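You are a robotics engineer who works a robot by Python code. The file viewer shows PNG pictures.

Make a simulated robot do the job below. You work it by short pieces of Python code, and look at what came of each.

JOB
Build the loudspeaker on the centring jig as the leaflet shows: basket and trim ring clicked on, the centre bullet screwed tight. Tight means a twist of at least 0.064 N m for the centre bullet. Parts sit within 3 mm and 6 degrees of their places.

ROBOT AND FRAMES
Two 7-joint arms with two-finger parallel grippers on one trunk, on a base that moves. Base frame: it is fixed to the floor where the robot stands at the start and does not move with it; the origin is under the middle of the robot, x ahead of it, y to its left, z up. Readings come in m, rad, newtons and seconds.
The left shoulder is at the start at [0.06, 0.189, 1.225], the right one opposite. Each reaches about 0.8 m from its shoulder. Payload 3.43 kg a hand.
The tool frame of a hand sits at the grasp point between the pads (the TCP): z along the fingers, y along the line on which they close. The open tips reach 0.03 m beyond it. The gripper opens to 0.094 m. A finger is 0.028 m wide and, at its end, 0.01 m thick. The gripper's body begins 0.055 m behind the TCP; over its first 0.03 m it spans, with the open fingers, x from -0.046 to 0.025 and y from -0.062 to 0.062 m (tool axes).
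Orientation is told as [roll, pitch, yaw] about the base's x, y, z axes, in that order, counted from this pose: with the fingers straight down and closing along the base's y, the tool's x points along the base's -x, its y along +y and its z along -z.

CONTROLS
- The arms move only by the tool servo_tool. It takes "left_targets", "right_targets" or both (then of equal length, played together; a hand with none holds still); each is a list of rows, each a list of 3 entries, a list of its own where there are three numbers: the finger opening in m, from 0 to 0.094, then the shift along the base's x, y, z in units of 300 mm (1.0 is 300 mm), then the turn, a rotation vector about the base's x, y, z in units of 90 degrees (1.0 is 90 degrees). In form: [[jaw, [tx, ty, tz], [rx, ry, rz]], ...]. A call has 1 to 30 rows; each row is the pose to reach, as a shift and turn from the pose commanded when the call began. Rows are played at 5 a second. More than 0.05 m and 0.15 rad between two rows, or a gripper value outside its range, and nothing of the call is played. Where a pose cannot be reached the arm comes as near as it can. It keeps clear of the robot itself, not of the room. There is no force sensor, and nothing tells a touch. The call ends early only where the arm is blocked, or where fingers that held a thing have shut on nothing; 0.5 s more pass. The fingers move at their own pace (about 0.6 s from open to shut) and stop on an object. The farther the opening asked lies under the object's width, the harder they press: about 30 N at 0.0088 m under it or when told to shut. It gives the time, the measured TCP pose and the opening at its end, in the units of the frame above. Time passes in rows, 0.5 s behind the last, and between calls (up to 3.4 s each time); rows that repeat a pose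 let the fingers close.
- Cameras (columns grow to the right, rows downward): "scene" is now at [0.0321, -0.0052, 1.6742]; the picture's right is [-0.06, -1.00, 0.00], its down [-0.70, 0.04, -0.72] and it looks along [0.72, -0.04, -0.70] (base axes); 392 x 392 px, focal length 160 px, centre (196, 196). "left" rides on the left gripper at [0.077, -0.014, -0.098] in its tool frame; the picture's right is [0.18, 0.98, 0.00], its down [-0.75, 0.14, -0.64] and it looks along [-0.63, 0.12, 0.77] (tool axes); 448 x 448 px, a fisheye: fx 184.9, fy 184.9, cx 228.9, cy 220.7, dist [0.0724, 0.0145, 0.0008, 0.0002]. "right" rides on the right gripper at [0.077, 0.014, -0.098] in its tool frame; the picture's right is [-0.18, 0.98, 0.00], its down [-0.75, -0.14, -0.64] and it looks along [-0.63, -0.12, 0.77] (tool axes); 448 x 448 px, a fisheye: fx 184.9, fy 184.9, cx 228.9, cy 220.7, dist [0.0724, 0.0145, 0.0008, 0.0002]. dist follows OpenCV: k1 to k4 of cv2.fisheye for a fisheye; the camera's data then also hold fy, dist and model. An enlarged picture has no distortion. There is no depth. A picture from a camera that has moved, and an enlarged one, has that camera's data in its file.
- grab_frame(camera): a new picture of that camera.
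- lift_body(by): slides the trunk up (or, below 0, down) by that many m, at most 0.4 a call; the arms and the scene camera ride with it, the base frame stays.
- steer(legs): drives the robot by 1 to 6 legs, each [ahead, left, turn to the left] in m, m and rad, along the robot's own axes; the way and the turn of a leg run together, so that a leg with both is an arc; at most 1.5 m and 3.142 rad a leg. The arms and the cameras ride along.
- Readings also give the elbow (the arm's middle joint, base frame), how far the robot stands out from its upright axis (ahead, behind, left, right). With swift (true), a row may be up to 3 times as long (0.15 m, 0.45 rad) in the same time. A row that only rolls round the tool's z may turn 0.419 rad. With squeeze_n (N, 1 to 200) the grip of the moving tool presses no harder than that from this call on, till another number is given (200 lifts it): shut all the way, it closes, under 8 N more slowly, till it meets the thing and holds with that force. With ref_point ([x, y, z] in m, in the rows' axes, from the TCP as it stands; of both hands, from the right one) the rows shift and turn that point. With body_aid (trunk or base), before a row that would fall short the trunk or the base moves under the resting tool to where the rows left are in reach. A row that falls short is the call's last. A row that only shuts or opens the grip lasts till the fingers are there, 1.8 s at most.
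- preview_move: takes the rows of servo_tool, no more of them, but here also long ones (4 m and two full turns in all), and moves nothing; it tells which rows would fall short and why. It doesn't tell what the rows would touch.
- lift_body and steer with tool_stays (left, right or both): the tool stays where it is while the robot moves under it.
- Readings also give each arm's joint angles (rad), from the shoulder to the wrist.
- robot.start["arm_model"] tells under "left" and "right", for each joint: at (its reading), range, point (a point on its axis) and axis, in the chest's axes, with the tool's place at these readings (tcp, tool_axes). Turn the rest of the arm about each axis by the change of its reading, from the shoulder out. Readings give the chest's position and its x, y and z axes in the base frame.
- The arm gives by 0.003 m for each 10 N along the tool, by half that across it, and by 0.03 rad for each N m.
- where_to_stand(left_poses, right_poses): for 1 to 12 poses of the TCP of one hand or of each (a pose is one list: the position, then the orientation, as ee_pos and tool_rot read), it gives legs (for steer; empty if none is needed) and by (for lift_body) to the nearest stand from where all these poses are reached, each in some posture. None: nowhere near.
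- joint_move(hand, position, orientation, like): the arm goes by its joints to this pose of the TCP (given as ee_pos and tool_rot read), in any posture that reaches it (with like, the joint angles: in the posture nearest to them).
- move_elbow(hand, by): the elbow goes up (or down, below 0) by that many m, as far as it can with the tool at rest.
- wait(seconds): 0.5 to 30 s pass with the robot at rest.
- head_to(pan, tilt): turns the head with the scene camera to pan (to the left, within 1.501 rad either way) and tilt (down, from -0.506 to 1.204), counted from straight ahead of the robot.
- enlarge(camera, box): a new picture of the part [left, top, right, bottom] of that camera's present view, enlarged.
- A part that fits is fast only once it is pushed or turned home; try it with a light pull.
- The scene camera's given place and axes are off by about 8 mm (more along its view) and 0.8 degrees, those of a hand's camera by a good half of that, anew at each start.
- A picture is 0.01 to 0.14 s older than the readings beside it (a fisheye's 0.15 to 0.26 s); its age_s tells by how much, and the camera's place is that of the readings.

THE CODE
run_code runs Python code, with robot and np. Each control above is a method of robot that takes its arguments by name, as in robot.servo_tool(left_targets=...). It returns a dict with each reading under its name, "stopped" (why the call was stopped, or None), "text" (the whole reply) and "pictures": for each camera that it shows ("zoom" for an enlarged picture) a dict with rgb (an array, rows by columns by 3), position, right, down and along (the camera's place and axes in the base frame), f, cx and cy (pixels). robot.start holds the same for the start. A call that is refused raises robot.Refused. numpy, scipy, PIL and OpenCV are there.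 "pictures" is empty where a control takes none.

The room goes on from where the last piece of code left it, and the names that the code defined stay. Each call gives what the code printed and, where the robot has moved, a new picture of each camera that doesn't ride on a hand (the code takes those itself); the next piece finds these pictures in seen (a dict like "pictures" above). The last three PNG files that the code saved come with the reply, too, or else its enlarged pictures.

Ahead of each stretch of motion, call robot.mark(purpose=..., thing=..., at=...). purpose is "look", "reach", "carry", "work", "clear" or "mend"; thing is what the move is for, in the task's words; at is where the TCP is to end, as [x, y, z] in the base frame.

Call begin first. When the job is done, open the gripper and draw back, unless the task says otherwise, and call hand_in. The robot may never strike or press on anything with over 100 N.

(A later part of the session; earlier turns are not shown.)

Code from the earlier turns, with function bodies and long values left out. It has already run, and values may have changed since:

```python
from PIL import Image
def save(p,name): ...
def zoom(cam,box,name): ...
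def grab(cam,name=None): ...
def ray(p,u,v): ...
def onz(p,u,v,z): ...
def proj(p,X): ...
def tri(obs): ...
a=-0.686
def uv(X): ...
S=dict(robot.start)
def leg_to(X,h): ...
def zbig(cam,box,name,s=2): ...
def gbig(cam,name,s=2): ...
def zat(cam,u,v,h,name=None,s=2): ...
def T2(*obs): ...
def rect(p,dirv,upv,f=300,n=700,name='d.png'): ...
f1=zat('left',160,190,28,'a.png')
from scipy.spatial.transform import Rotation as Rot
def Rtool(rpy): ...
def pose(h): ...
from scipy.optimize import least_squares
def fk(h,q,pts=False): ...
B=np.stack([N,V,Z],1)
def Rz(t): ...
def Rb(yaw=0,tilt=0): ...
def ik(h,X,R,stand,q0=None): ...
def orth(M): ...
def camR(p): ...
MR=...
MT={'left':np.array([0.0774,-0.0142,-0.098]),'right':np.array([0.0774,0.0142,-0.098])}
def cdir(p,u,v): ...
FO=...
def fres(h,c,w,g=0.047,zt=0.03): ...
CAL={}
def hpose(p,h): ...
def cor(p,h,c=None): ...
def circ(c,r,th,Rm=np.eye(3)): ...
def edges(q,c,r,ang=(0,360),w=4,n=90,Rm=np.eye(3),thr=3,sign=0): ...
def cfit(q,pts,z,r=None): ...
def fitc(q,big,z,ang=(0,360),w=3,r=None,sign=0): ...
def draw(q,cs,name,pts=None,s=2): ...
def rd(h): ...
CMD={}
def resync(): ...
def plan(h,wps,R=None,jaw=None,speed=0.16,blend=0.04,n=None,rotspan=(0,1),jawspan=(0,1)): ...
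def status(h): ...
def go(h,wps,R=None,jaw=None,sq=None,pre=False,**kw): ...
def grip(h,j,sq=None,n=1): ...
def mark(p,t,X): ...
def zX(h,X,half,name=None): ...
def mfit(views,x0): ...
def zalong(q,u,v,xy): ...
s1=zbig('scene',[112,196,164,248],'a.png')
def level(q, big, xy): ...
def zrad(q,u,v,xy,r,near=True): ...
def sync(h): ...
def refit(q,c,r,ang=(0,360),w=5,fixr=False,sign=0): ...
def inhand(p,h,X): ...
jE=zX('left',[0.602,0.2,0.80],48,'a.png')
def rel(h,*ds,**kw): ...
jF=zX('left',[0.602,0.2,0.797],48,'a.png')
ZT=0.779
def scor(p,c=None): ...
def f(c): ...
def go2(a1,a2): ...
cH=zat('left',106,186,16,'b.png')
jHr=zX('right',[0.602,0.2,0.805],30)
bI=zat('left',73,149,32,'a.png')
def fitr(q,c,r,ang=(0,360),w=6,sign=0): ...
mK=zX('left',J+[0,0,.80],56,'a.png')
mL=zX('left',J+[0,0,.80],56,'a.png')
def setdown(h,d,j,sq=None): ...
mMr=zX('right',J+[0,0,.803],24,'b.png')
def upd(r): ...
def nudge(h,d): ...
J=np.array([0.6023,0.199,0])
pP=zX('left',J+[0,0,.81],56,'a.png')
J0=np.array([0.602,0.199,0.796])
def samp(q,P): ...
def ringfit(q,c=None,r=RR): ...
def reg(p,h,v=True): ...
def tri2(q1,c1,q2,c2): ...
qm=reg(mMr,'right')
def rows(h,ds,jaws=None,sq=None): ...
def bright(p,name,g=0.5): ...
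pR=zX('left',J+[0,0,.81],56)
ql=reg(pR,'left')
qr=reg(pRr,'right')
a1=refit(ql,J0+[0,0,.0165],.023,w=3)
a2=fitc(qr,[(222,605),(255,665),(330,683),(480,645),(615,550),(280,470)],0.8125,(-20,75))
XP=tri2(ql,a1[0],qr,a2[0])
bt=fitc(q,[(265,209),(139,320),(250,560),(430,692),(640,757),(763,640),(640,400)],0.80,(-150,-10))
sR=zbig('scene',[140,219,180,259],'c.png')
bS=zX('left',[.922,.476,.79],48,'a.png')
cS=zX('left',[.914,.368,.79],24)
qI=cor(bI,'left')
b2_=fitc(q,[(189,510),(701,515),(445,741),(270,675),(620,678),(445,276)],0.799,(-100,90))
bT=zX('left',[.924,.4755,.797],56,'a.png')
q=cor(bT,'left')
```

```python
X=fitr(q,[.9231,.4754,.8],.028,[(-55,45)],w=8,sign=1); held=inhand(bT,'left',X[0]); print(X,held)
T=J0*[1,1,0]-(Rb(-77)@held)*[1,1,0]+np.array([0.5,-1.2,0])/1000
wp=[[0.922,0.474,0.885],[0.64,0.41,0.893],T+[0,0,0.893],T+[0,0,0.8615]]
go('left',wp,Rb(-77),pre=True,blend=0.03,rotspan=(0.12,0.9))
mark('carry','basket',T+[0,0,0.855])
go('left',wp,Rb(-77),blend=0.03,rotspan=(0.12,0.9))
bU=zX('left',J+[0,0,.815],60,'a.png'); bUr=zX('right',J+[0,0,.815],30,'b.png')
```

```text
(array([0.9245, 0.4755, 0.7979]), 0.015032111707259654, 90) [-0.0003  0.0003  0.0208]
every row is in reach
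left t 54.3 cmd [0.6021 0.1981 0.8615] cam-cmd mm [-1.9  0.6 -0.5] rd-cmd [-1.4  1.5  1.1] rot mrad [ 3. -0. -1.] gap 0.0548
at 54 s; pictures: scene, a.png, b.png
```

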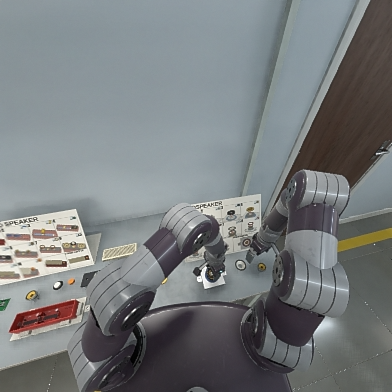

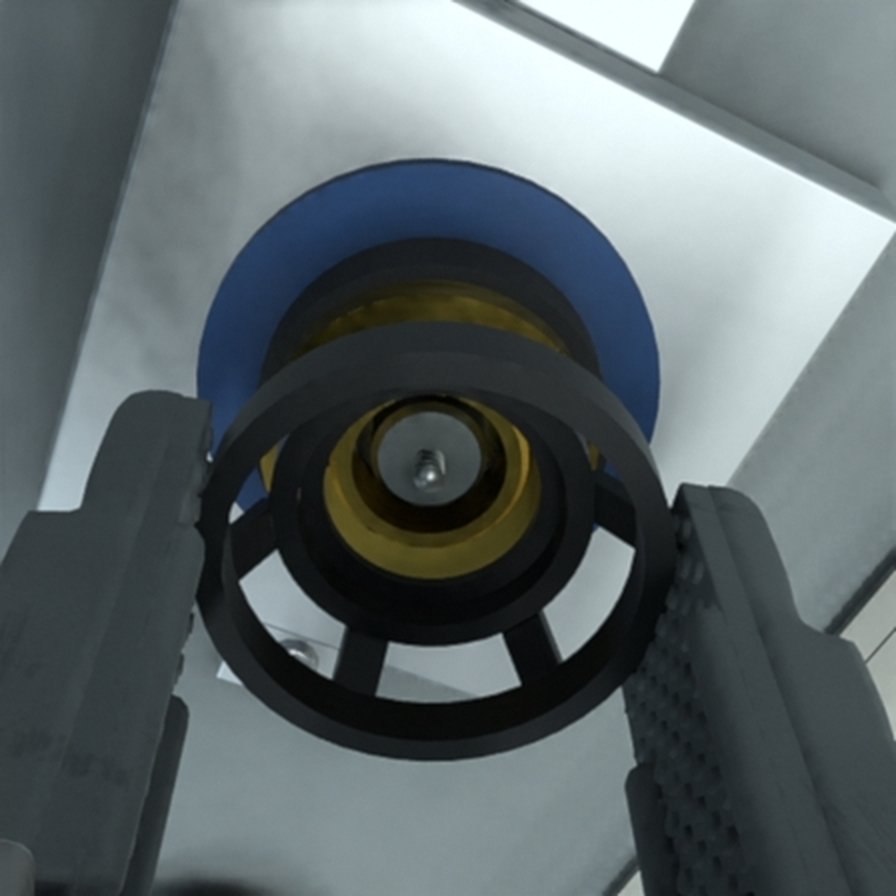

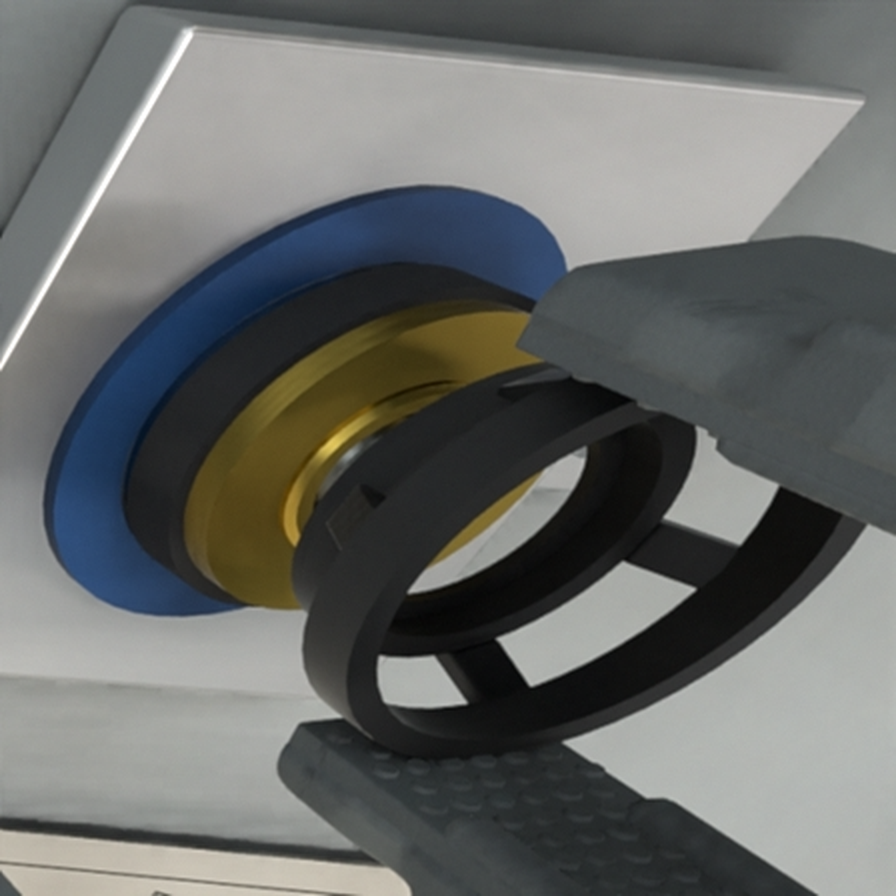

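```python
ql=reg(bU,'left'); qr=reg(bUr,'right')
a1=fitc(ql,[(199,600),(290,722),(440,760),(600,702),(440,350),(290,390),(590,405)],0.840,[(-127,-27)],sign=1)
a2=fitc(qr,[(347,690),(385,748),(600,727),(750,640),(860,525),(440,535),(580,432)],0.840,[(30,95),(-60,-20)]); print(a1[:3],a2[:3])
X=tri2(ql,a1[0],qr,a2[0])
h1=fitc(ql,[(324,485),(541,490),(432,579),(355,550),(510,555)],0.819,[(-170,15)],sign=-1); h2=fitc(qr,[(408,595),(480,575),(550,520),(586,455)],0.819,(20,130),sign=-1); print(h1[:3],h2[:3]); Xh=tri2(ql,h1[0],qr,h2[0])
d1=fitc(ql,[(273,520),(320,606),(432,646),(560,590),(596,515)],0.826,[(-170,15)],sign=1); d2=fitc(qr,[(383,655),(430,656),(550,612),(680,490),(696,440)],0.826,(0,140),sign=1); print(d1[:3],d2[:3]); Xd=tri2(ql,d1[0],qr,d2[0])
p1=fitc(ql,[(429,411),(378,459),(480,459),(429,506)],0.8133); p2=fitc(qm,[(387,545),(420,578),(539,480),(500,455)],0.8133,w=2); print(p1[:3],p2[:3]); Xp=tri2(ql,p1[0],qm,p2[0])
```

```text
left ring [0.6    0.1991 0.796 ] 33.2 97 0.032
right ring [0.6008 0.1996 0.796 ] 33.79 120 0.046
(array([0.6027, 0.1985, 0.84  ]), np.float64(0.028084644055270544), 0.01613292076184901) (array([0.6042, 0.2091, 0.84  ]), np.float64(0.02904902592999285), 0.04049666331313283)
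offset mm [-0.44  2.65 49.38] miss 0.6
(array([0.6024, 0.1991, 0.819 ]), np.float64(0.014038354294812178), 0.012431278529010867) (array([0.6036, 0.2072, 0.819 ]), np.float64(0.014350406996461148), 0.011109031760932891)
offset mm [-0.42  2.48 27.72] miss 0.6
(array([0.6024, 0.1991, 0.826 ]), np.float64(0.020397309039946097), 0.025145389532289092) (array([0.6036, 0.2073, 0.826 ]), np.float64(0.021014627817050237), 0.023262090093213728)
offset mm [-0.44  2.53 34.58] miss 0.4
(array([0.6017, 0.1999, 0.8133]), np.float64(0.006877728916831267), 0.022316116480105164) (array([0.6018, 0.199 , 0.8133]), np.float64(0.0070045760094743035), 0.05702804994187202)
offset mm [-0.07  0.57 16.76] miss 0.2
at 54 s; pictures: none, as the robot has not moved
```

```python
rel('left',[0.1,-2.1,-3],[0.1,-2.1,-12],n=6)
def bask(z0,name=True):
    global ql,qr
    L=zX('left',J+[0,0,.815],60); Rr=zX('right',J+[0,0,.815],28)
    ql=reg(L,'left'); qr=reg(Rr,'right'); P,R=hpose(L,'left'); qc=cor(L,'left')
    Xh=fitr(qc,P+R@held,.028,[(-127,-27)],w=8,sign=1)[0]; print('in hand',inhand(L,'left',Xh))
    c1=Xh+ql['position']-qc['position']
    a2=refit(qr,J0+[-.0004,.0005,z0],.028,[(50,100)],w=10,sign=1,fixr=True)
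    X=tri2(ql,c1,qr,a2[0])
    cs=[(X,.028),(XP,.0204)]
    draw(qr,cs,'b.png'); draw(ql,cs,'a.png'); return X
X=bask(.039)
```

```text
left t 55.6 cmd [0.6022 0.196  0.8495] cam-cmd mm [-1.5  0.   3.2] rd-cmd [-1.   0.7  3.9] rot mrad [ 3. -1. -1.] gap 0.0548
left ring [0.6011 0.1982 0.796 ] 33.44 108 0.029
right ring [0.6026 0.2003 0.796 ] 33.86 110 0.042
in hand [0.0002 0.0004 0.0205]
offset mm [-0.68 -0.2  39.07] miss 0.2
at 56 s; pictures: scene, b.png, a.png
```

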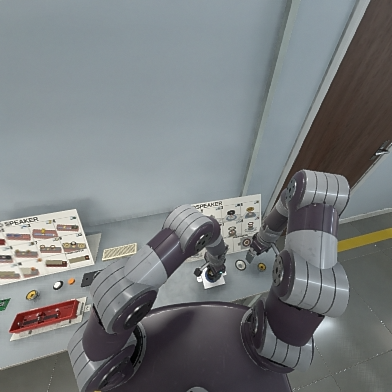

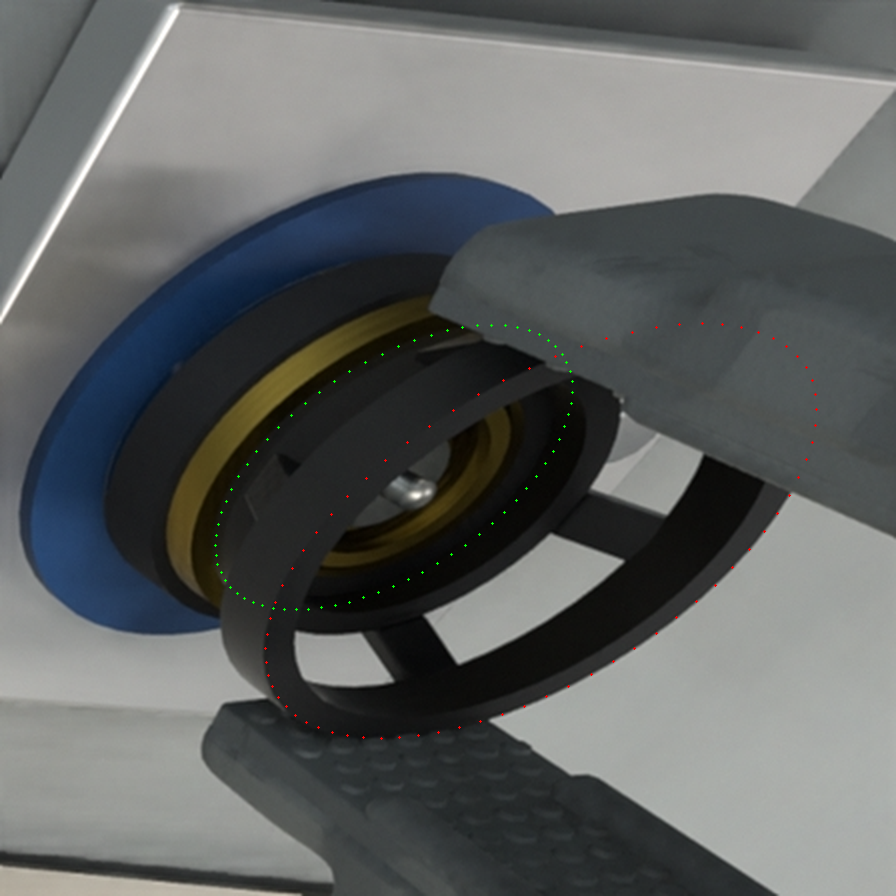

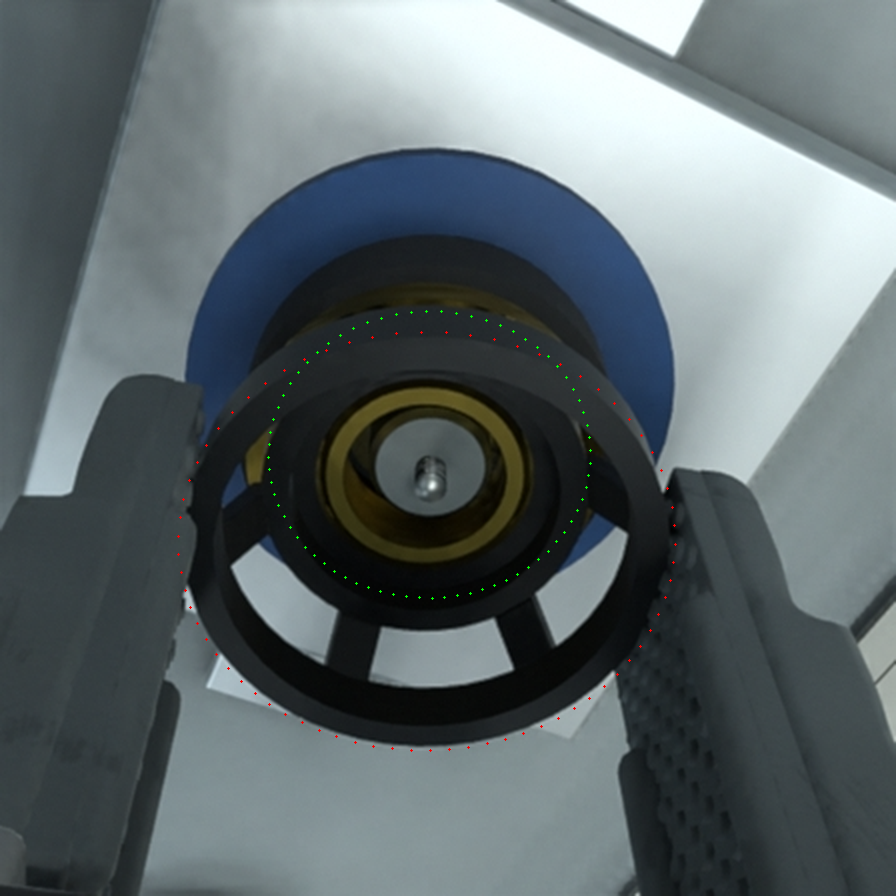

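```python
mark('work','basket',CMD['left'][0])
rows('left',[[0.1,0.1,-1.7],[0.2,0.2,-3.4],[0.2,0.3,-5]])
X=bask(.038)
```

```text
left t 56.5 cmd [0.6024 0.1963 0.8445] cam-cmd mm [-1.3 -1.2  4.6] rd-cmd [-0.9 -0.7  5.7] rot mrad [ 0. -1. -4.] gap 0.0548
left ring [0.601  0.1988 0.796 ] 33.23 107 0.03
right ring [0.6026 0.2007 0.796 ] 34.0 108 0.033
in hand [0.0007 0.0004 0.018 ]
offset mm [-0.62 -0.62 38.92] miss 0.2
at 57 s; pictures: scene, b.png, a.png
```

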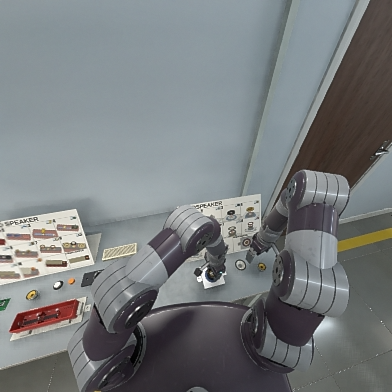

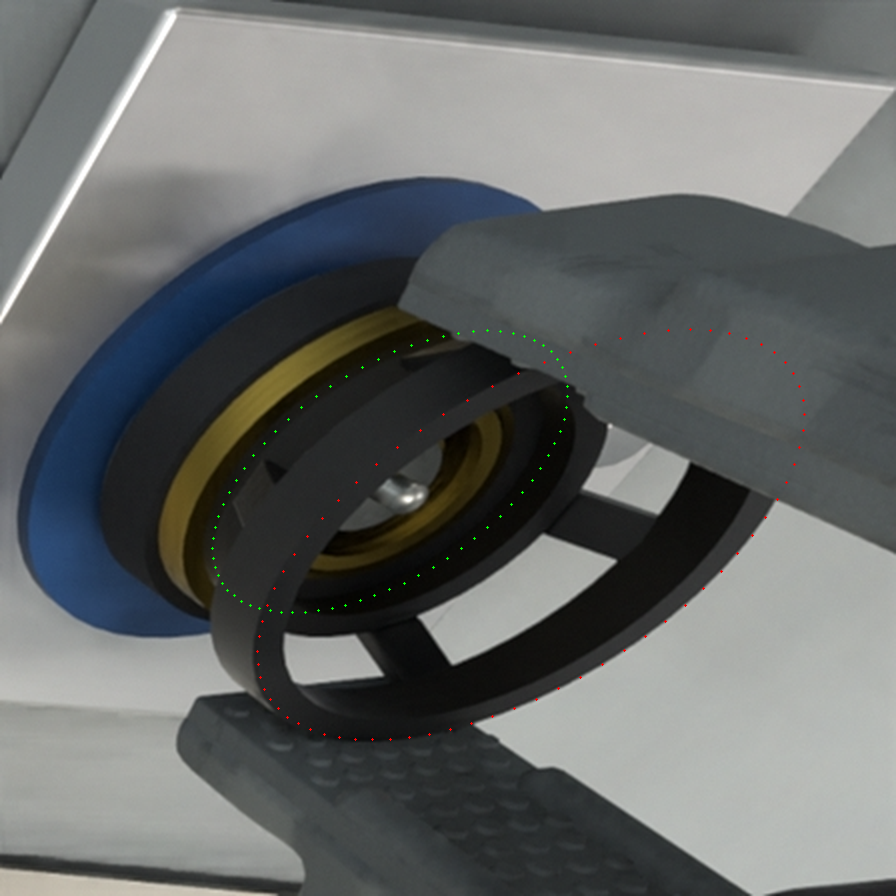

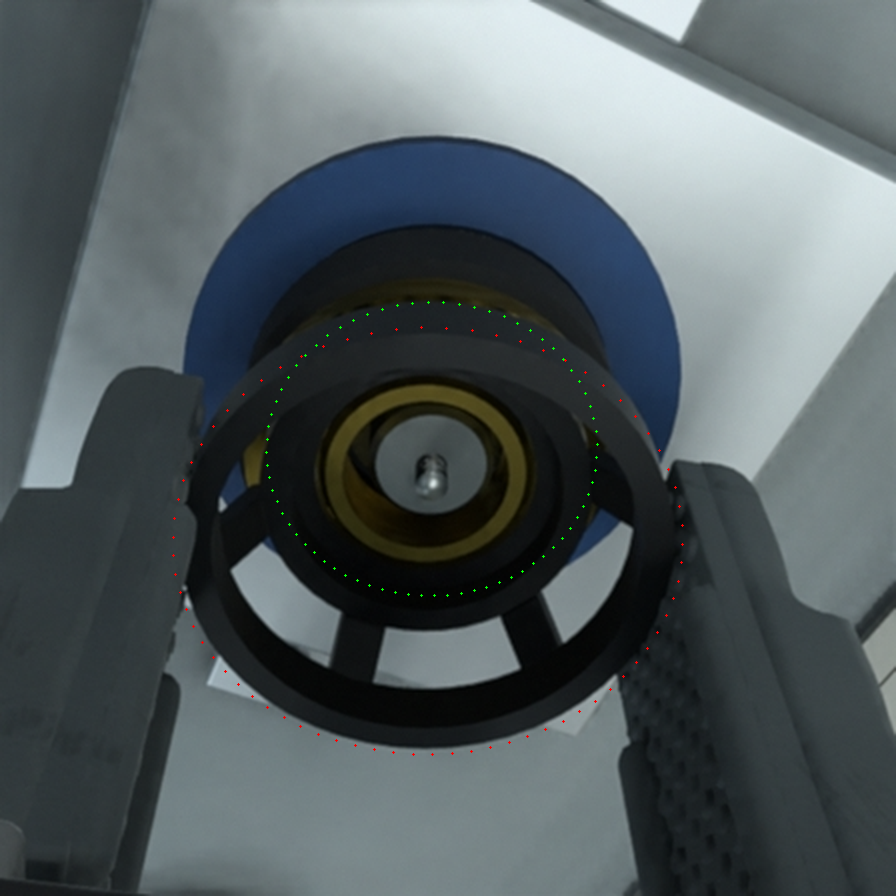

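```python
before=zX('right',J+[-.003,-.015,.812],14); bright(before,'c.png',.6)
rows('left',[[0,0,3],[0,0,6]])
X=bask(.041)
after=zX('right',J+[-.003,-.015,.812],14)
def side(ps,name,g=.6):
    im=np.hstack([(255*(p['rgb']/255.)**g).astype(np.uint8) for p in ps]); Image.fromarray(im).resize((int(im.shape[1]*1.5),int(im.shape[0]*1.5)),Image.LANCZOS).save(name)
side([before,after],'c.png')
```

```text
left t 57.2 cmd [0.6024 0.1963 0.8505] cam-cmd mm [-1.1 -2.2 -0.5] rd-cmd [ 0.1  0.6 -0.8] rot mrad [ 1.  0. -1.] gap 0.0545
left ring [0.6013 0.1972 0.796 ] 33.53 108 0.032
right ring [0.6022 0.1985 0.796 ] 33.63 93 0.049
in hand [0.0008 0.0004 0.0174]
offset mm [-0.6  -1.08 38.41] miss 0.4
at 57 s; pictures: scene, b.png, a.png, c.png
```

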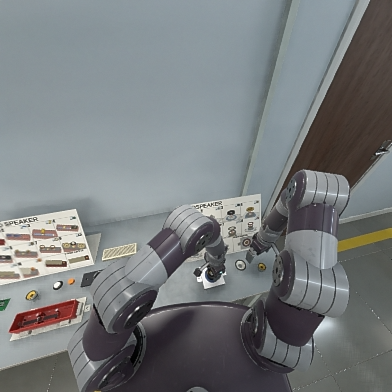

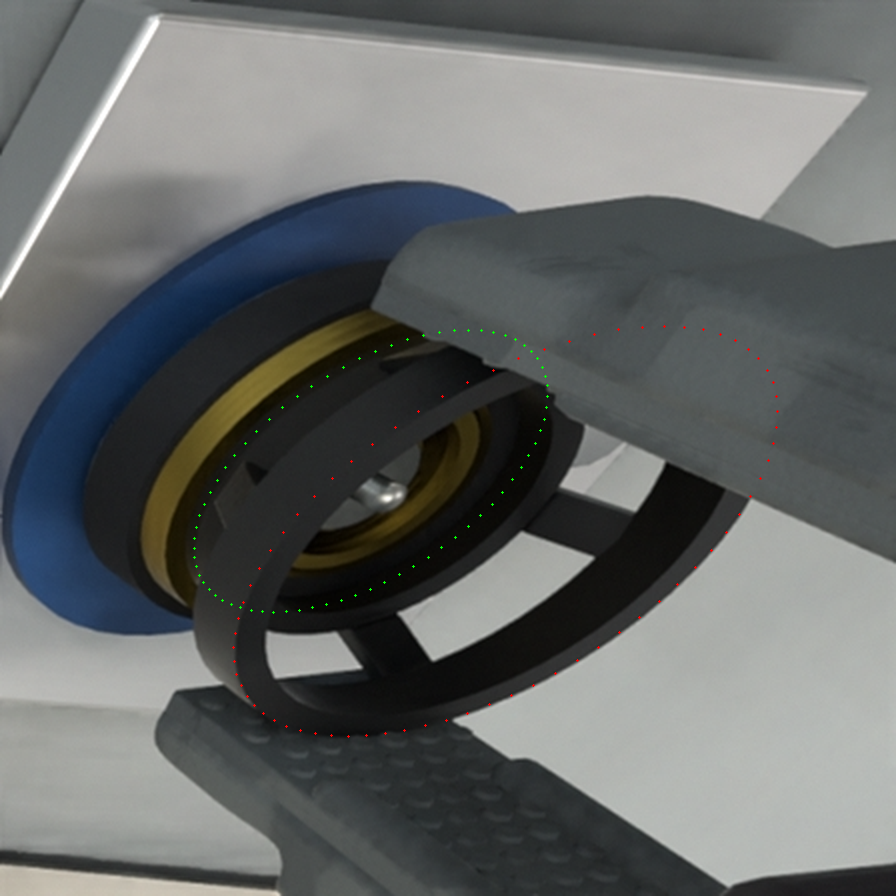

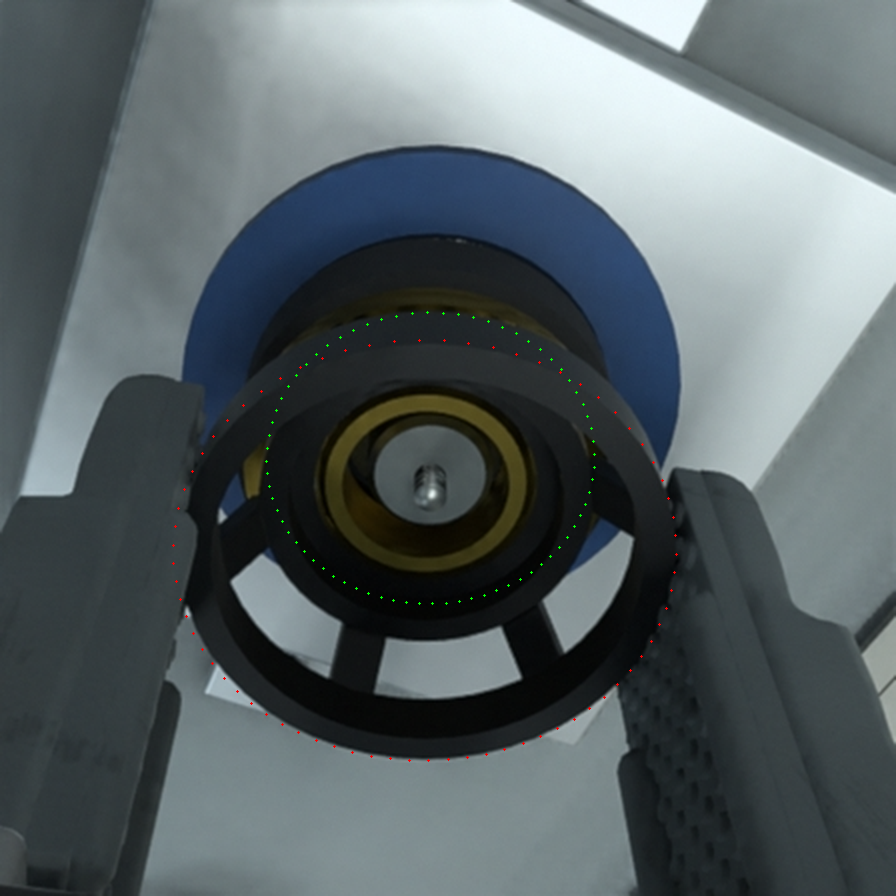

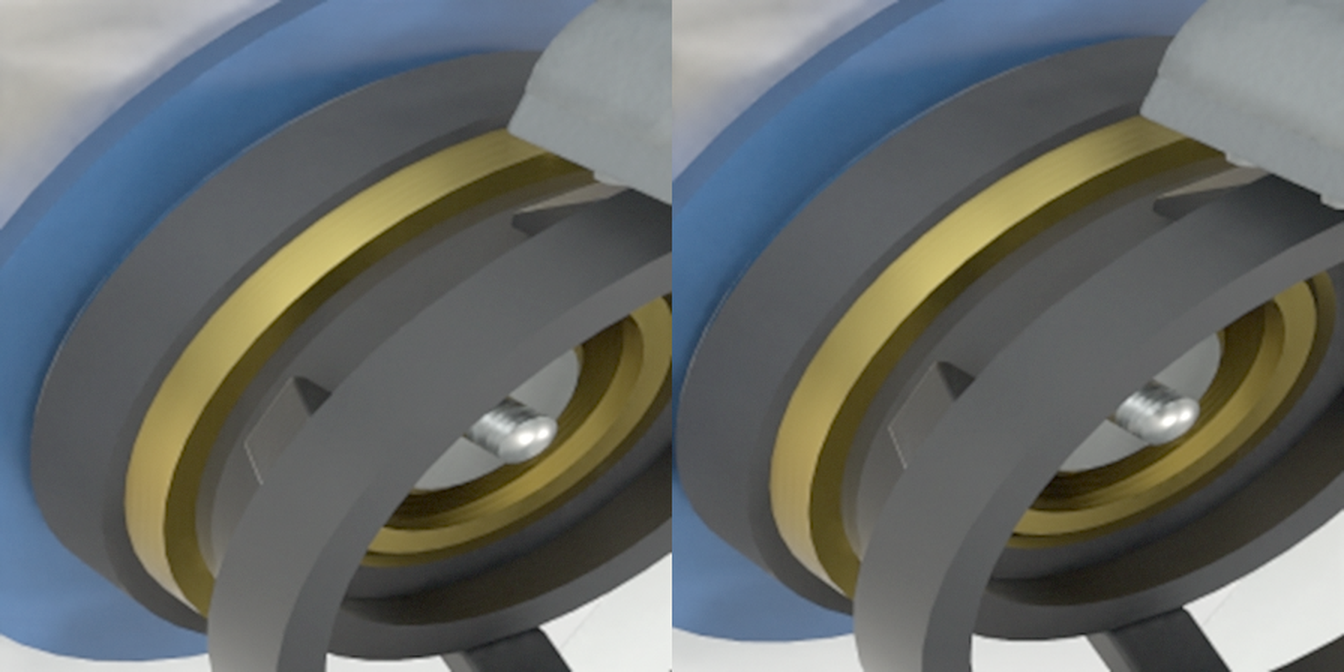

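```python
rows('left',[[0,0.4,1.3],[0,0.8,2.6]])
X=bask(.041)
after=zX('right',J+[-.003,-.015,.812],14)
side([before,after],'c.png')
```

```text
left t 58.2 cmd [0.6024 0.1971 0.8531] cam-cmd mm [-1.5 -2.2  0.4] rd-cmd [-0.6 -0.5  0.6] rot mrad [ 4. -2.  0.] gap 0.0545
left ring [0.6013 0.1972 0.796 ] 33.7 103 0.03
right ring [0.6018 0.1978 0.796 ] 33.58 94 0.048
in hand [0.0011 0.0004 0.0171]
offset mm [-0.66 -0.44 41.5 ] miss 0.0
at 58 s; pictures: scene, b.png, a.png, c.png
```

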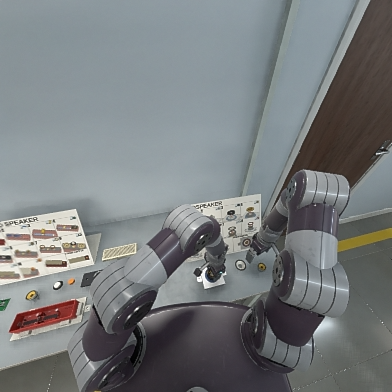

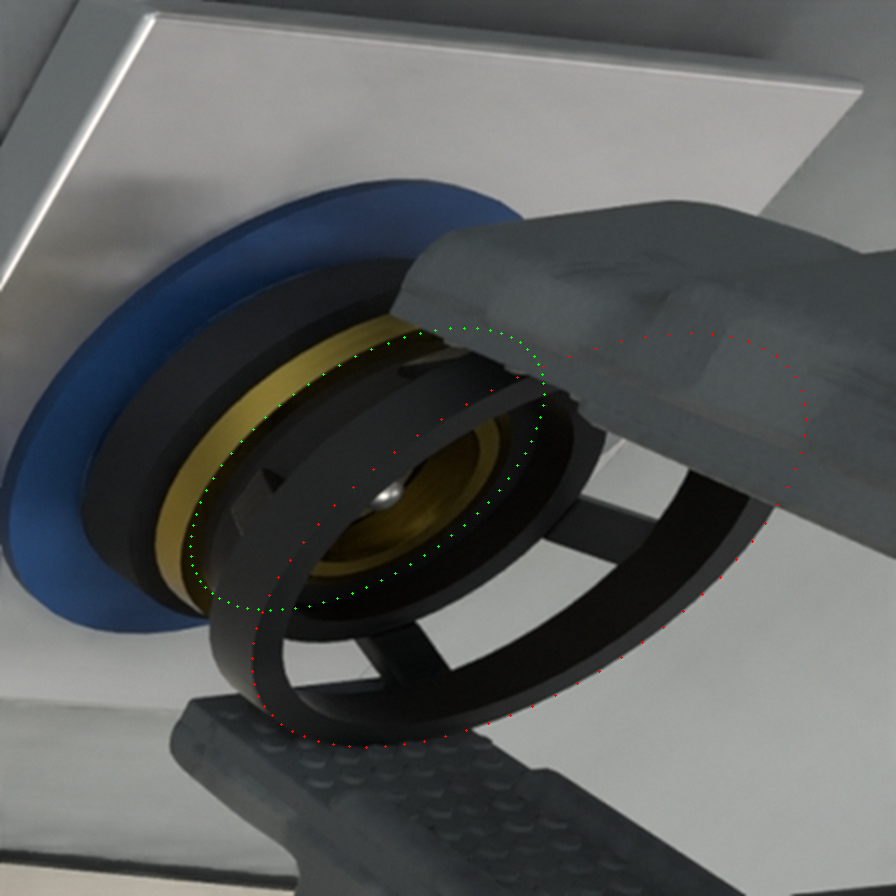

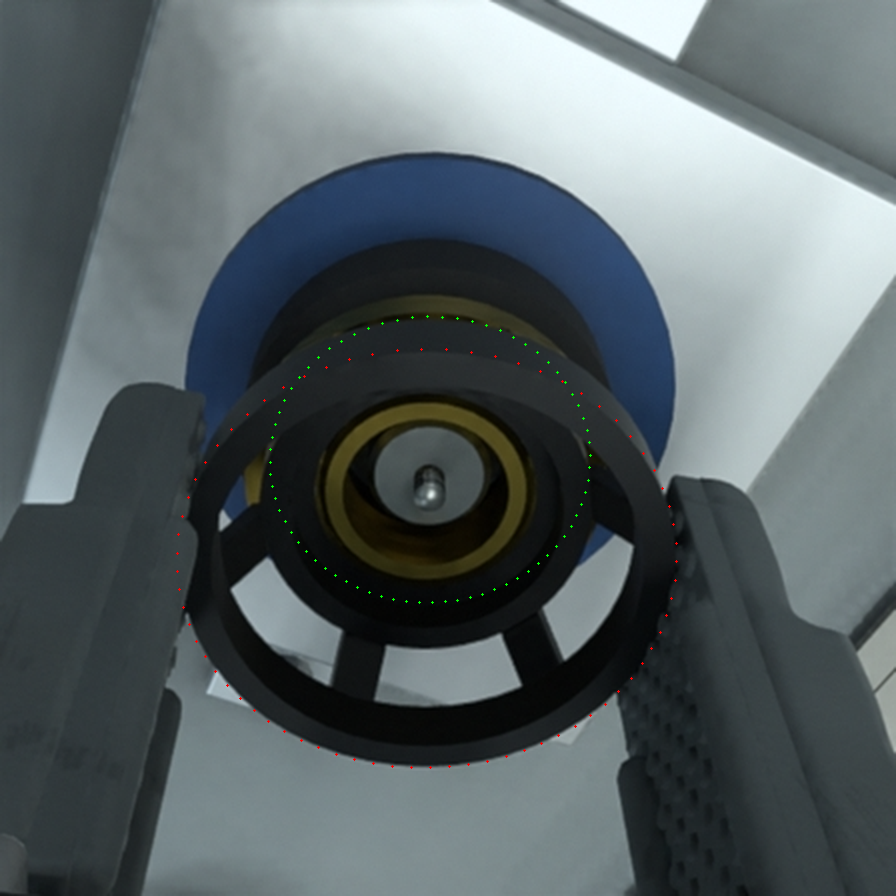

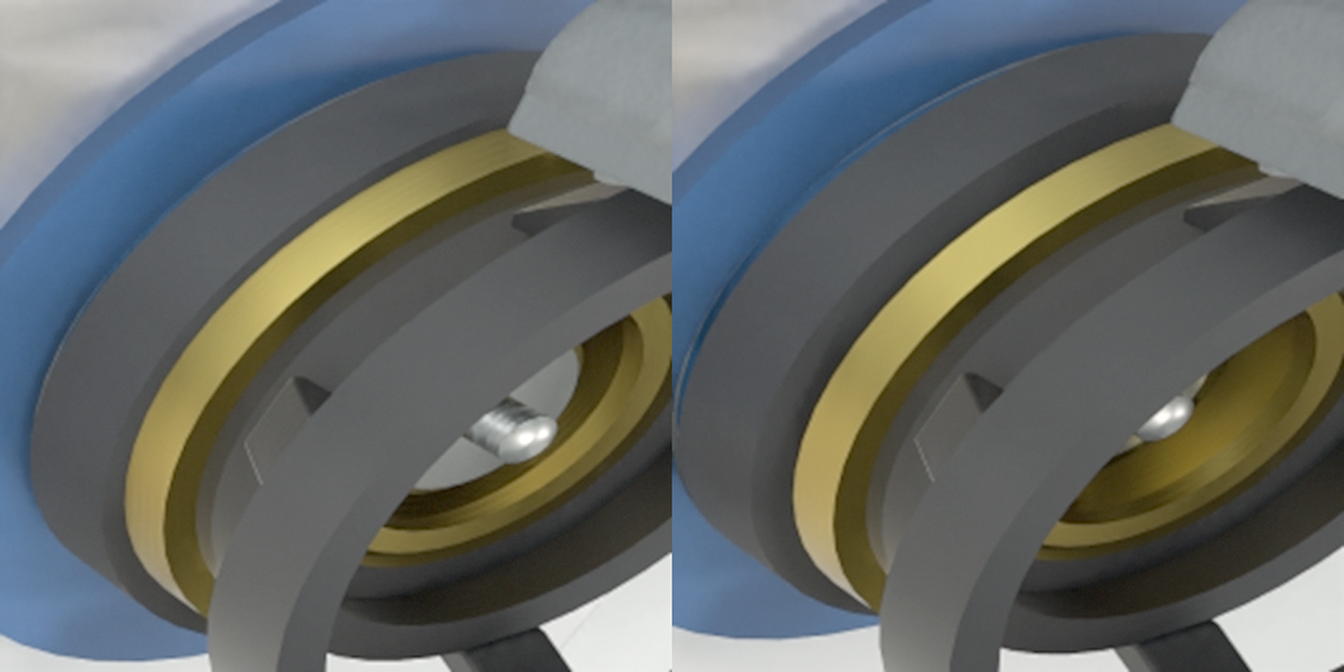

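```python
rows('left',[[0.3,0.3,-1.2],[0.4,0.5,-2.6],[0.4,0.5,-3.8]])
X=bask(.0385)
Image.fromarray(cS['rgb'].astype(np.uint8)).resize((896,896),Image.LANCZOS).save('c.png')
```

```text
left t 59.0 cmd [0.6028 0.1976 0.8493] cam-cmd mm [-1.3 -1.   1.2] rd-cmd [-0.4 -0.4  1.2] rot mrad [ 1. -1. -1.] gap 0.0545
left ring [0.6012 0.1984 0.796 ] 33.58 105 0.03
right ring [0.6018 0.1978 0.796 ] 33.59 93 0.05
in hand [0.0009 0.0004 0.0172]
offset mm [-0.28  0.64 39.65] miss 0.0
at 59 s; pictures: scene, b.png, a.png, c.png
```

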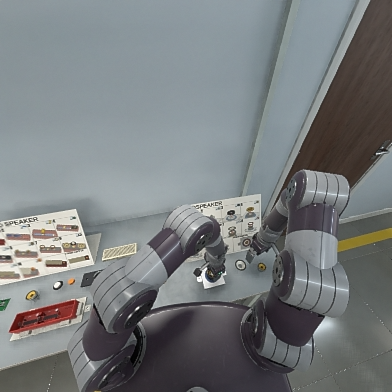

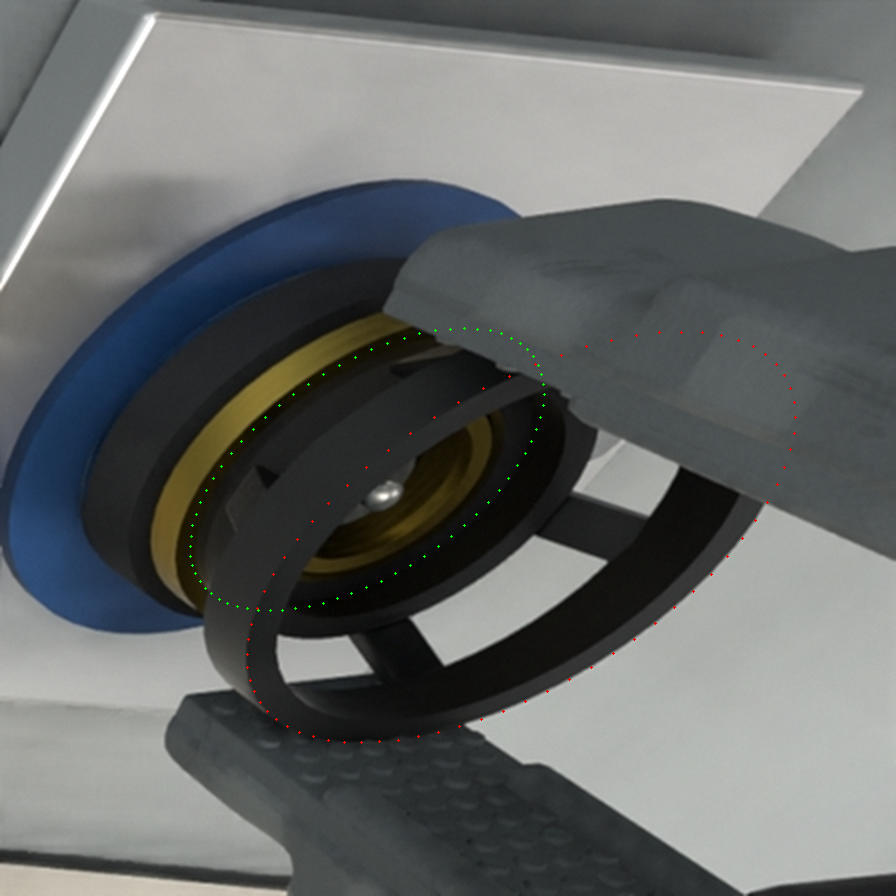

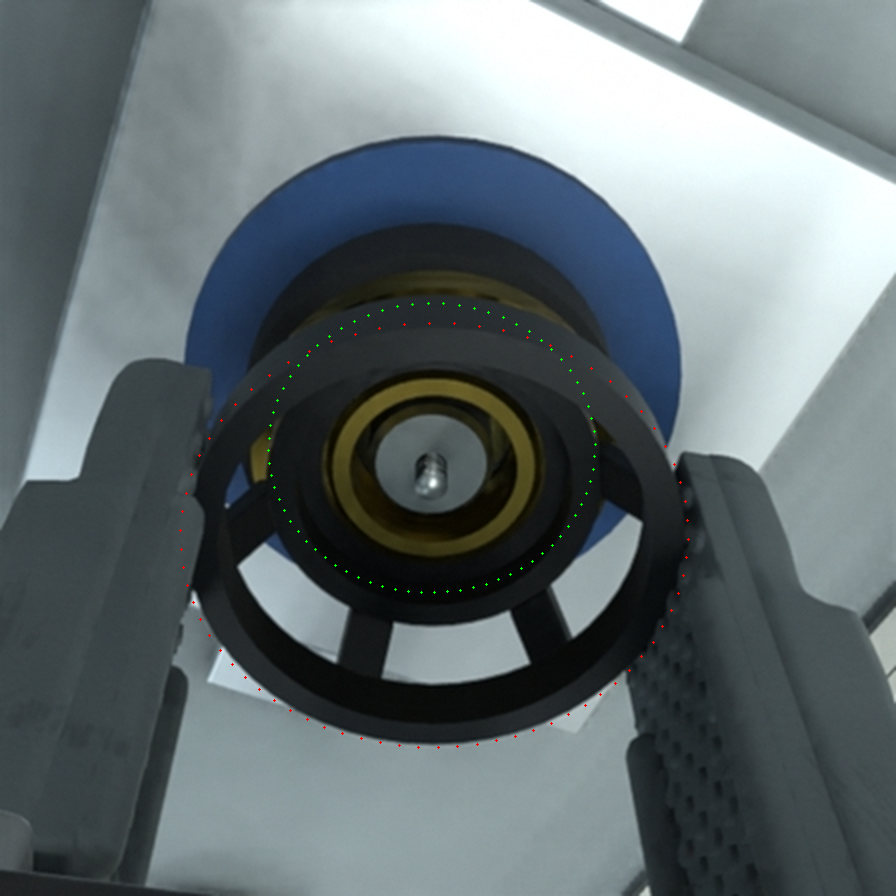

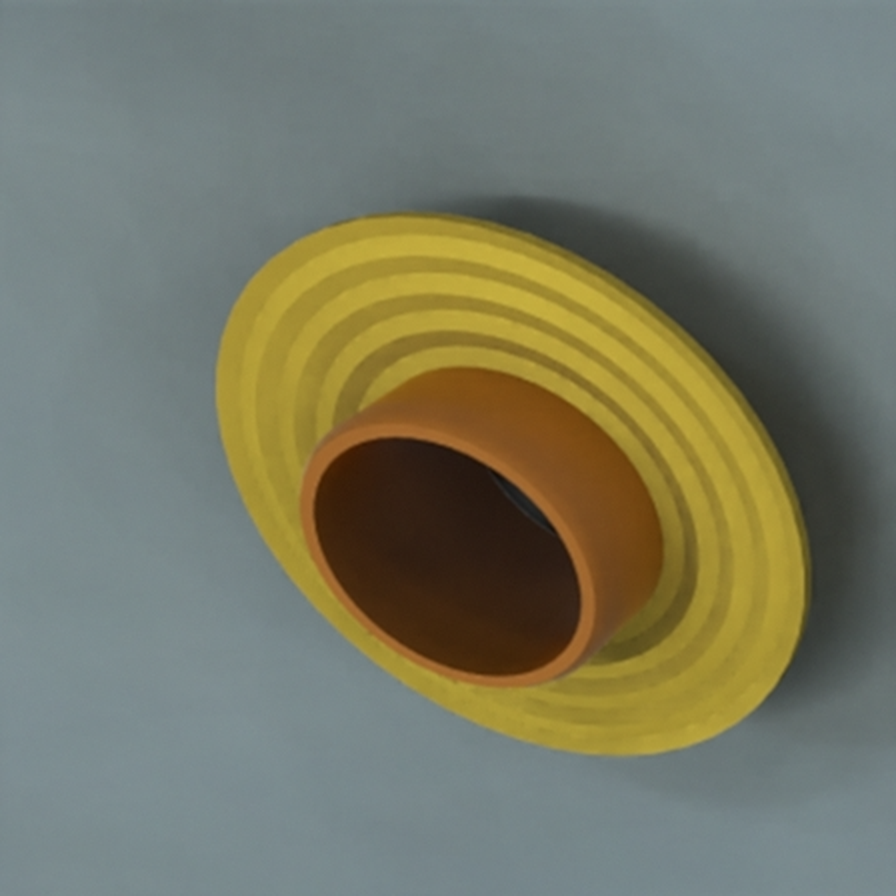

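```python
mark('clear','basket',CMD['left'][0]+[0,0,.04])
setdown('left',[0.2,-0.4,-1.2],0.068)
bV=zX('left',J+[0,0,.815],50,'a.png'); bVr=zX('right',J+[0,0,.82],34,'b.png')
q=cor(cS,'left')
for zt_ in (0.798,0.80):
    ct=fitc(q,[(400,437),(315,510),(400,635),(510,674),(581,600),(510,480)],zt_); c=ct[0]
    print(ct[:3],'outer',cfit(q,np.array([(400,423),(301,505),(510,687),(596,605)])/2,zt_)[:2])
    print(' spider',level(q,[(400,217),(216,385),(300,590),(620,756),(804,590),(670,335)],c),'foot',zrad(q,590,420,c,.0098),'bottom',zrad(q,520,508,c,ct[1],False))
qH=cor(cH,'left'); ch=fitc(qH,[(340,451),(272,510),(350,610),(450,645),(516,590),(440,485)],0.8); print(ch[:3],tri([(q,*proj(q,c)),(qH,*proj(qH,ch[0]))]))
# finger end shape in the tool frame
def toolq(p,h):
    q=dict(p); c=CAL[h]; Rc=Rot.from_rotvec(c[3:6]).as_matrix()@MR[h]; q['position']=MT[h]+c[:3]; q['right'],q['down'],q['along']=Rc.T; return q
def onx(q,u,v,x): 
    o,d=ray(q,u/2,v/2); return o+d*(x-o[0])/d[0]
qq=toolq(f1,'left')
for uv_ in [(684,216),(622,207),(550,194),(505,210),(440,300),(365,422),(232,432),(100,610),(560,460),(610,520)]: print(uv_,(onx(qq,*uv_,0.0135)*1000+[0,47,0]).round(1))
```

```text
left t 59.8 cmd [0.603  0.1972 0.8481] cam-cmd mm [-1.3 -1.4 -0.3] rd-cmd [-1.8 -1.4 -1. ] rot mrad [ 2. -0.  0.] gap 0.0686
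(array([0.9164, 0.3678, 0.798 ]), np.float64(0.00862611686446999), 0.007215373217558073) outer (array([0.9163, 0.3679, 0.798 ]), np.float64(0.009522737225602571))
 spider (array([0.7882, 0.0199]), array([ 0.07, -0.03, -0.01,  0.01,  0.06, -0.1 ])) foot 0.7879197655889727 bottom 0.7766176605192663
(array([0.9154, 0.369 , 0.8   ]), np.float64(0.008517478876333019), 0.00712447149185582) outer (array([0.9153, 0.3692, 0.8   ]), np.float64(0.009402806895503251))
 spider (array([0.7903, 0.0197]), array([ 0.07, -0.03, -0.01,  0.01,  0.06, -0.1 ])) foot 0.790226337705345 bottom 0.778886953334749
(array([0.9146, 0.3713, 0.8   ]), np.float64(0.008401534121657525), 0.008687479149080066) (array([0.9161, 0.369 , 0.7983]), [0.0009, 0.0009])
(684, 216) [13.5 -0.  30.1]
(622, 207) [13.5 -3.3 29.9]
(550, 194) [13.5 -7.2 30. ]
(505, 210) [13.5 -8.8 27.2]
(440, 300) [13.5 -9.  16.5]
(365, 422) [13.5 -8.6  4. ]
(232, 432) [ 13.5 -13.7   1.4]
(100, 610) [ 13.5 -13.6 -13.4]
(560, 460) [13.5  0.5  3.5]
(610, 520) [13.5  3.9 -0.9]
at 60 s; pictures: scene, a.png, b.png
```

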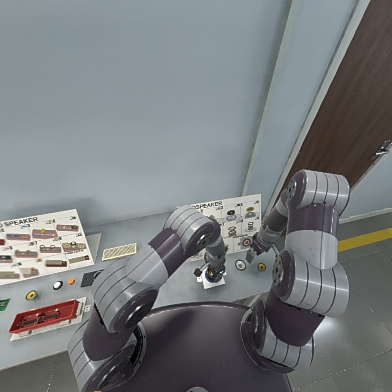

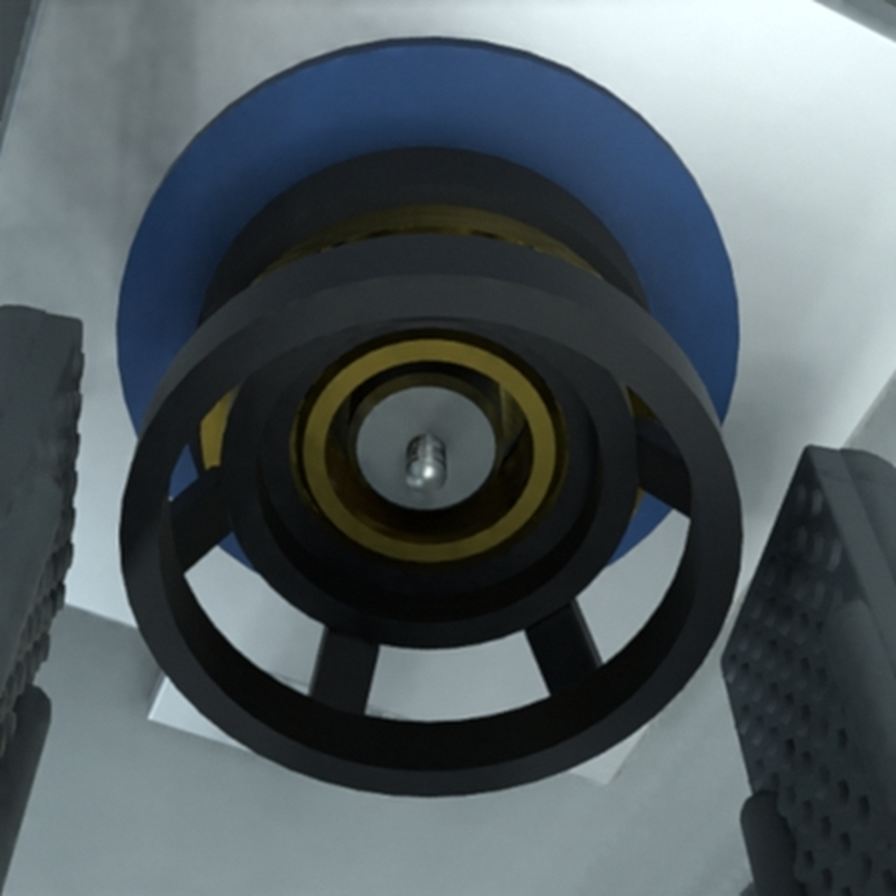

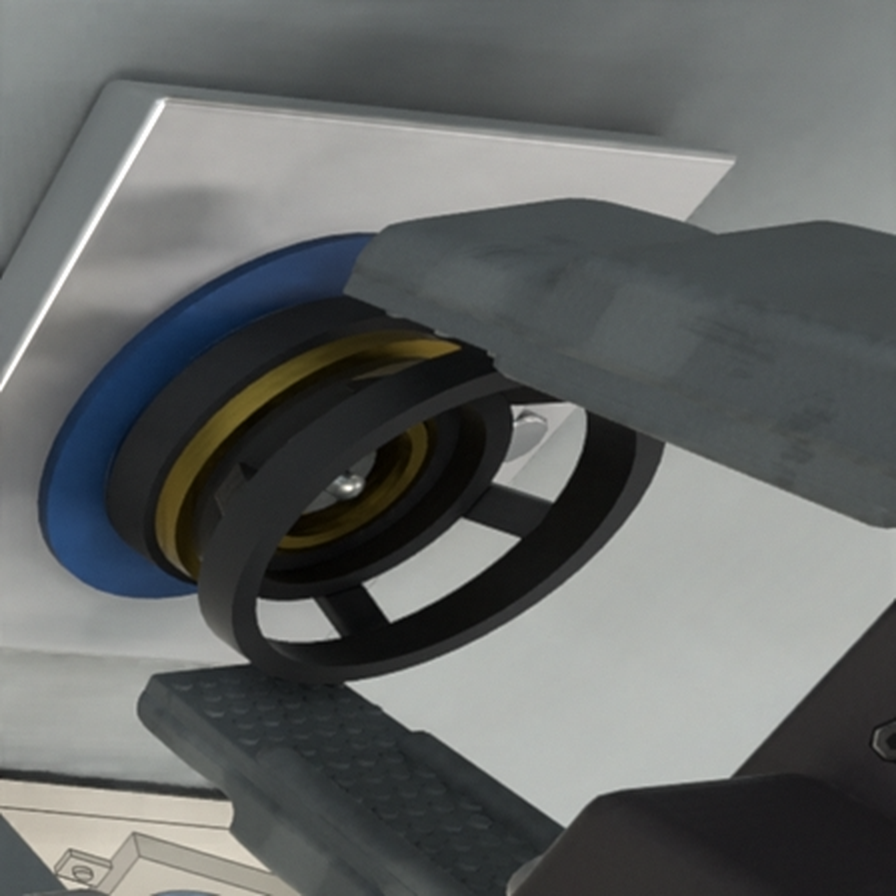

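```python
for h in FO:
    s=least_squares(lambda x:np.r_[fres(h,x[:6],x[6],g=0.0479)/0.0001,x[:3]/0.004,x[3:6]/0.006],np.r_[np.zeros(6),0.013])
    print(h,s.x*1000); CAL[h]=s.x[:6]
J0=np.array([0.6005,0.199,0.798]); ZT=0.781
for p,h in ((jE,'left'),(jF,'left'),(mK,'left'),(mL,'left'),(pP,'left'),(pR,'left'),(bU,'left'),(bV,'left'),(jHr,'right'),(mMr,'right'),(bVr,'right')): reg(p,h)
ql=reg(bV,'left'); qr=reg(bVr,'right')
a1=refit(ql,J0+[0,0,.0385],.028,[(-160,0)],w=6,sign=1); a2=refit(qr,J0+[0,0,.0385],.028,[(20,110)],w=6,sign=1,fixr=True); print(a1[:3],a2[:3]); XB=tri2(ql,a1[0],qr,a2[0])
print('inner',cfit(ql,np.array([(432,318),(432,770),(702,530),(163,530)])/2,XB[2]))
# leaflet and wall model
LB0=np.array([0.6965,0.3126,ZT]); LB1=np.array([0.684,-0.1115,ZT]); LUP=np.array([0.135,-0.004,0.272])
def dleaf(X):
    e1=LB1-LB0; X=np.atleast_2d(X); s=np.clip((X-LB0)@e1/(e1@e1),0,1); t=np.clip((X-LB0)@LUP/(LUP@LUP),0,1)
    return np.linalg.norm(X-(LB0+s[:,None]*e1+t[:,None]*LUP),axis=1)
def box(x,y,z,n=6): return np.stack(np.meshgrid(np.linspace(*x,n),np.linspace(*y,n),np.linspace(*z,n)),-1).reshape(-1,3)
def hull(j): return np.vstack([box((-.046,.025),(-.066,.066),(-.055,-.085)),box((-.046,.03),(-.07,.07),(-.085,-.125)),box((-.014,.014),(-j/2-.015,j/2+.015),(.03,-.055)),box((.055,.105),(-.04,.04),(-.075,-.13))])
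def stand():
    c=uv(np.array(S['chest position'])); return (c[0],c[1],c[2],np.degrees(S['robot x, y, heading'][2]-a))
def check(h,wps,R=None,jaw=None,st=None,start=None,**kw):
    old=CMD[h]
    if start: CMD[h]=start
    rr,_,_=plan(h,wps,R,jaw,**kw); P0,R0_=CMD[h]; CMD[h]=old; q0=S[h+'_joint angles']; out=[]
    for j,t,rv in rr:
        P=P0+B.T@np.array(t)*.3; Rr=Rot.from_rotvec(B.T@np.array(rv)*np.pi/2).as_matrix()@R0_
        Hh=P+hull(max(j,.03))@Rr.T; q0,e,Pj=ik(h,P,Rr,st or stand(),q0)
        arm=np.vstack([np.linspace(Pj[3],Pj[5],10),np.linspace(Pj[5],P-0.125*Rr[:,2],4)])
        out.append([dleaf(Hh).min(),dleaf(arm).min()-.05,Hh[:,0].max(),arm[:,0].max()+.05,e])
    out=np.array(out); print('rows',len(rr),'hand-leaf %.3f arm-leaf %.3f hand umax %.3f arm umax %.3f ikerr %.4f'%(out[:,0].min(),out[:,1].min(),out[:,2].max(),out[:,3].max(),out[:,4].max()))
print(proj(scor(grab('scene')),LB0+LUP),proj(scor(grab('scene')),LB0))
Rc=Rb(-22,28); CO=np.array([0.9145,0.3682,0.802]); GP=np.array([0.0066,0,0.03])
Tc=CO-[0,0,.0045]-Rc@GP; print(Tc)
wp=[CMD['left'][0]+[0,0,0.045],[0.66,0.36,0.895],[0.76,0.43,0.89],Tc+[-0.03,0.015,0.05],Tc+[0,0,0.02]]
kw=dict(jaw=0.036,jawspan=(.2,.8),blend=0.04,speed=0.17,rotspan=(0.3,0.85))
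check('left',wp,Rc,**kw); go('left',wp,Rc,pre=True,**kw)
```

```text
left [ 4.4537 -1.8166 -5.698   2.3369  1.8001 -0.0425 13.788 ]
right [-2.7362 -0.7097  2.97   -5.7848  1.4055  3.3433 13.7163]
left ring [0.6006 0.199  0.798 ] 33.65 117 0.041
left ring [0.6002 0.1986 0.798 ] 33.5 109 0.046
left ring [0.6015 0.1986 0.798 ] 33.95 80 0.046
left ring [0.5997 0.1993 0.798 ] 33.47 83 0.028
left ring [0.6    0.2002 0.798 ] 33.89 86 0.038
left ring [0.6008 0.1991 0.798 ] 33.7 112 0.026
left ring [0.5995 0.2003 0.798 ] 33.31 96 0.038
left ring [0.5999 0.2002 0.798 ] 33.65 114 0.031
right ring [0.5998 0.2005 0.798 ] 34.07 180 0.062
right ring [0.6004 0.1988 0.798 ] 33.84 128 0.042
right ring [0.6007 0.1982 0.798 ] 33.62 98 0.036
left ring [0.5999 0.2002 0.798 ] 33.65 114 0.031
right ring [0.6007 0.1982 0.798 ] 33.62 98 0.036
(array([0.6006, 0.199 , 0.8365]), np.float64(0.027686041810143204), 0.013935993804104624) (array([0.6005, 0.1995, 0.8365]), 0.028, 0.01776559175111457)
offset mm [-0.06  0.2  38.77] miss 0.2
inner (array([0.6006, 0.1993, 0.8368]), np.float64(0.024027936278727555), 0.019455706662046407)
[176.8139 207.8572] [185.1154 262.6718]
[0.9068 0.3713 0.8271]
rows 21 hand-leaf 0.027 arm-leaf 0.045 hand umax 0.945 arm umax 0.902 ikerr 0.0000
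every row is in reach
at 60 s; pictures: scene
```

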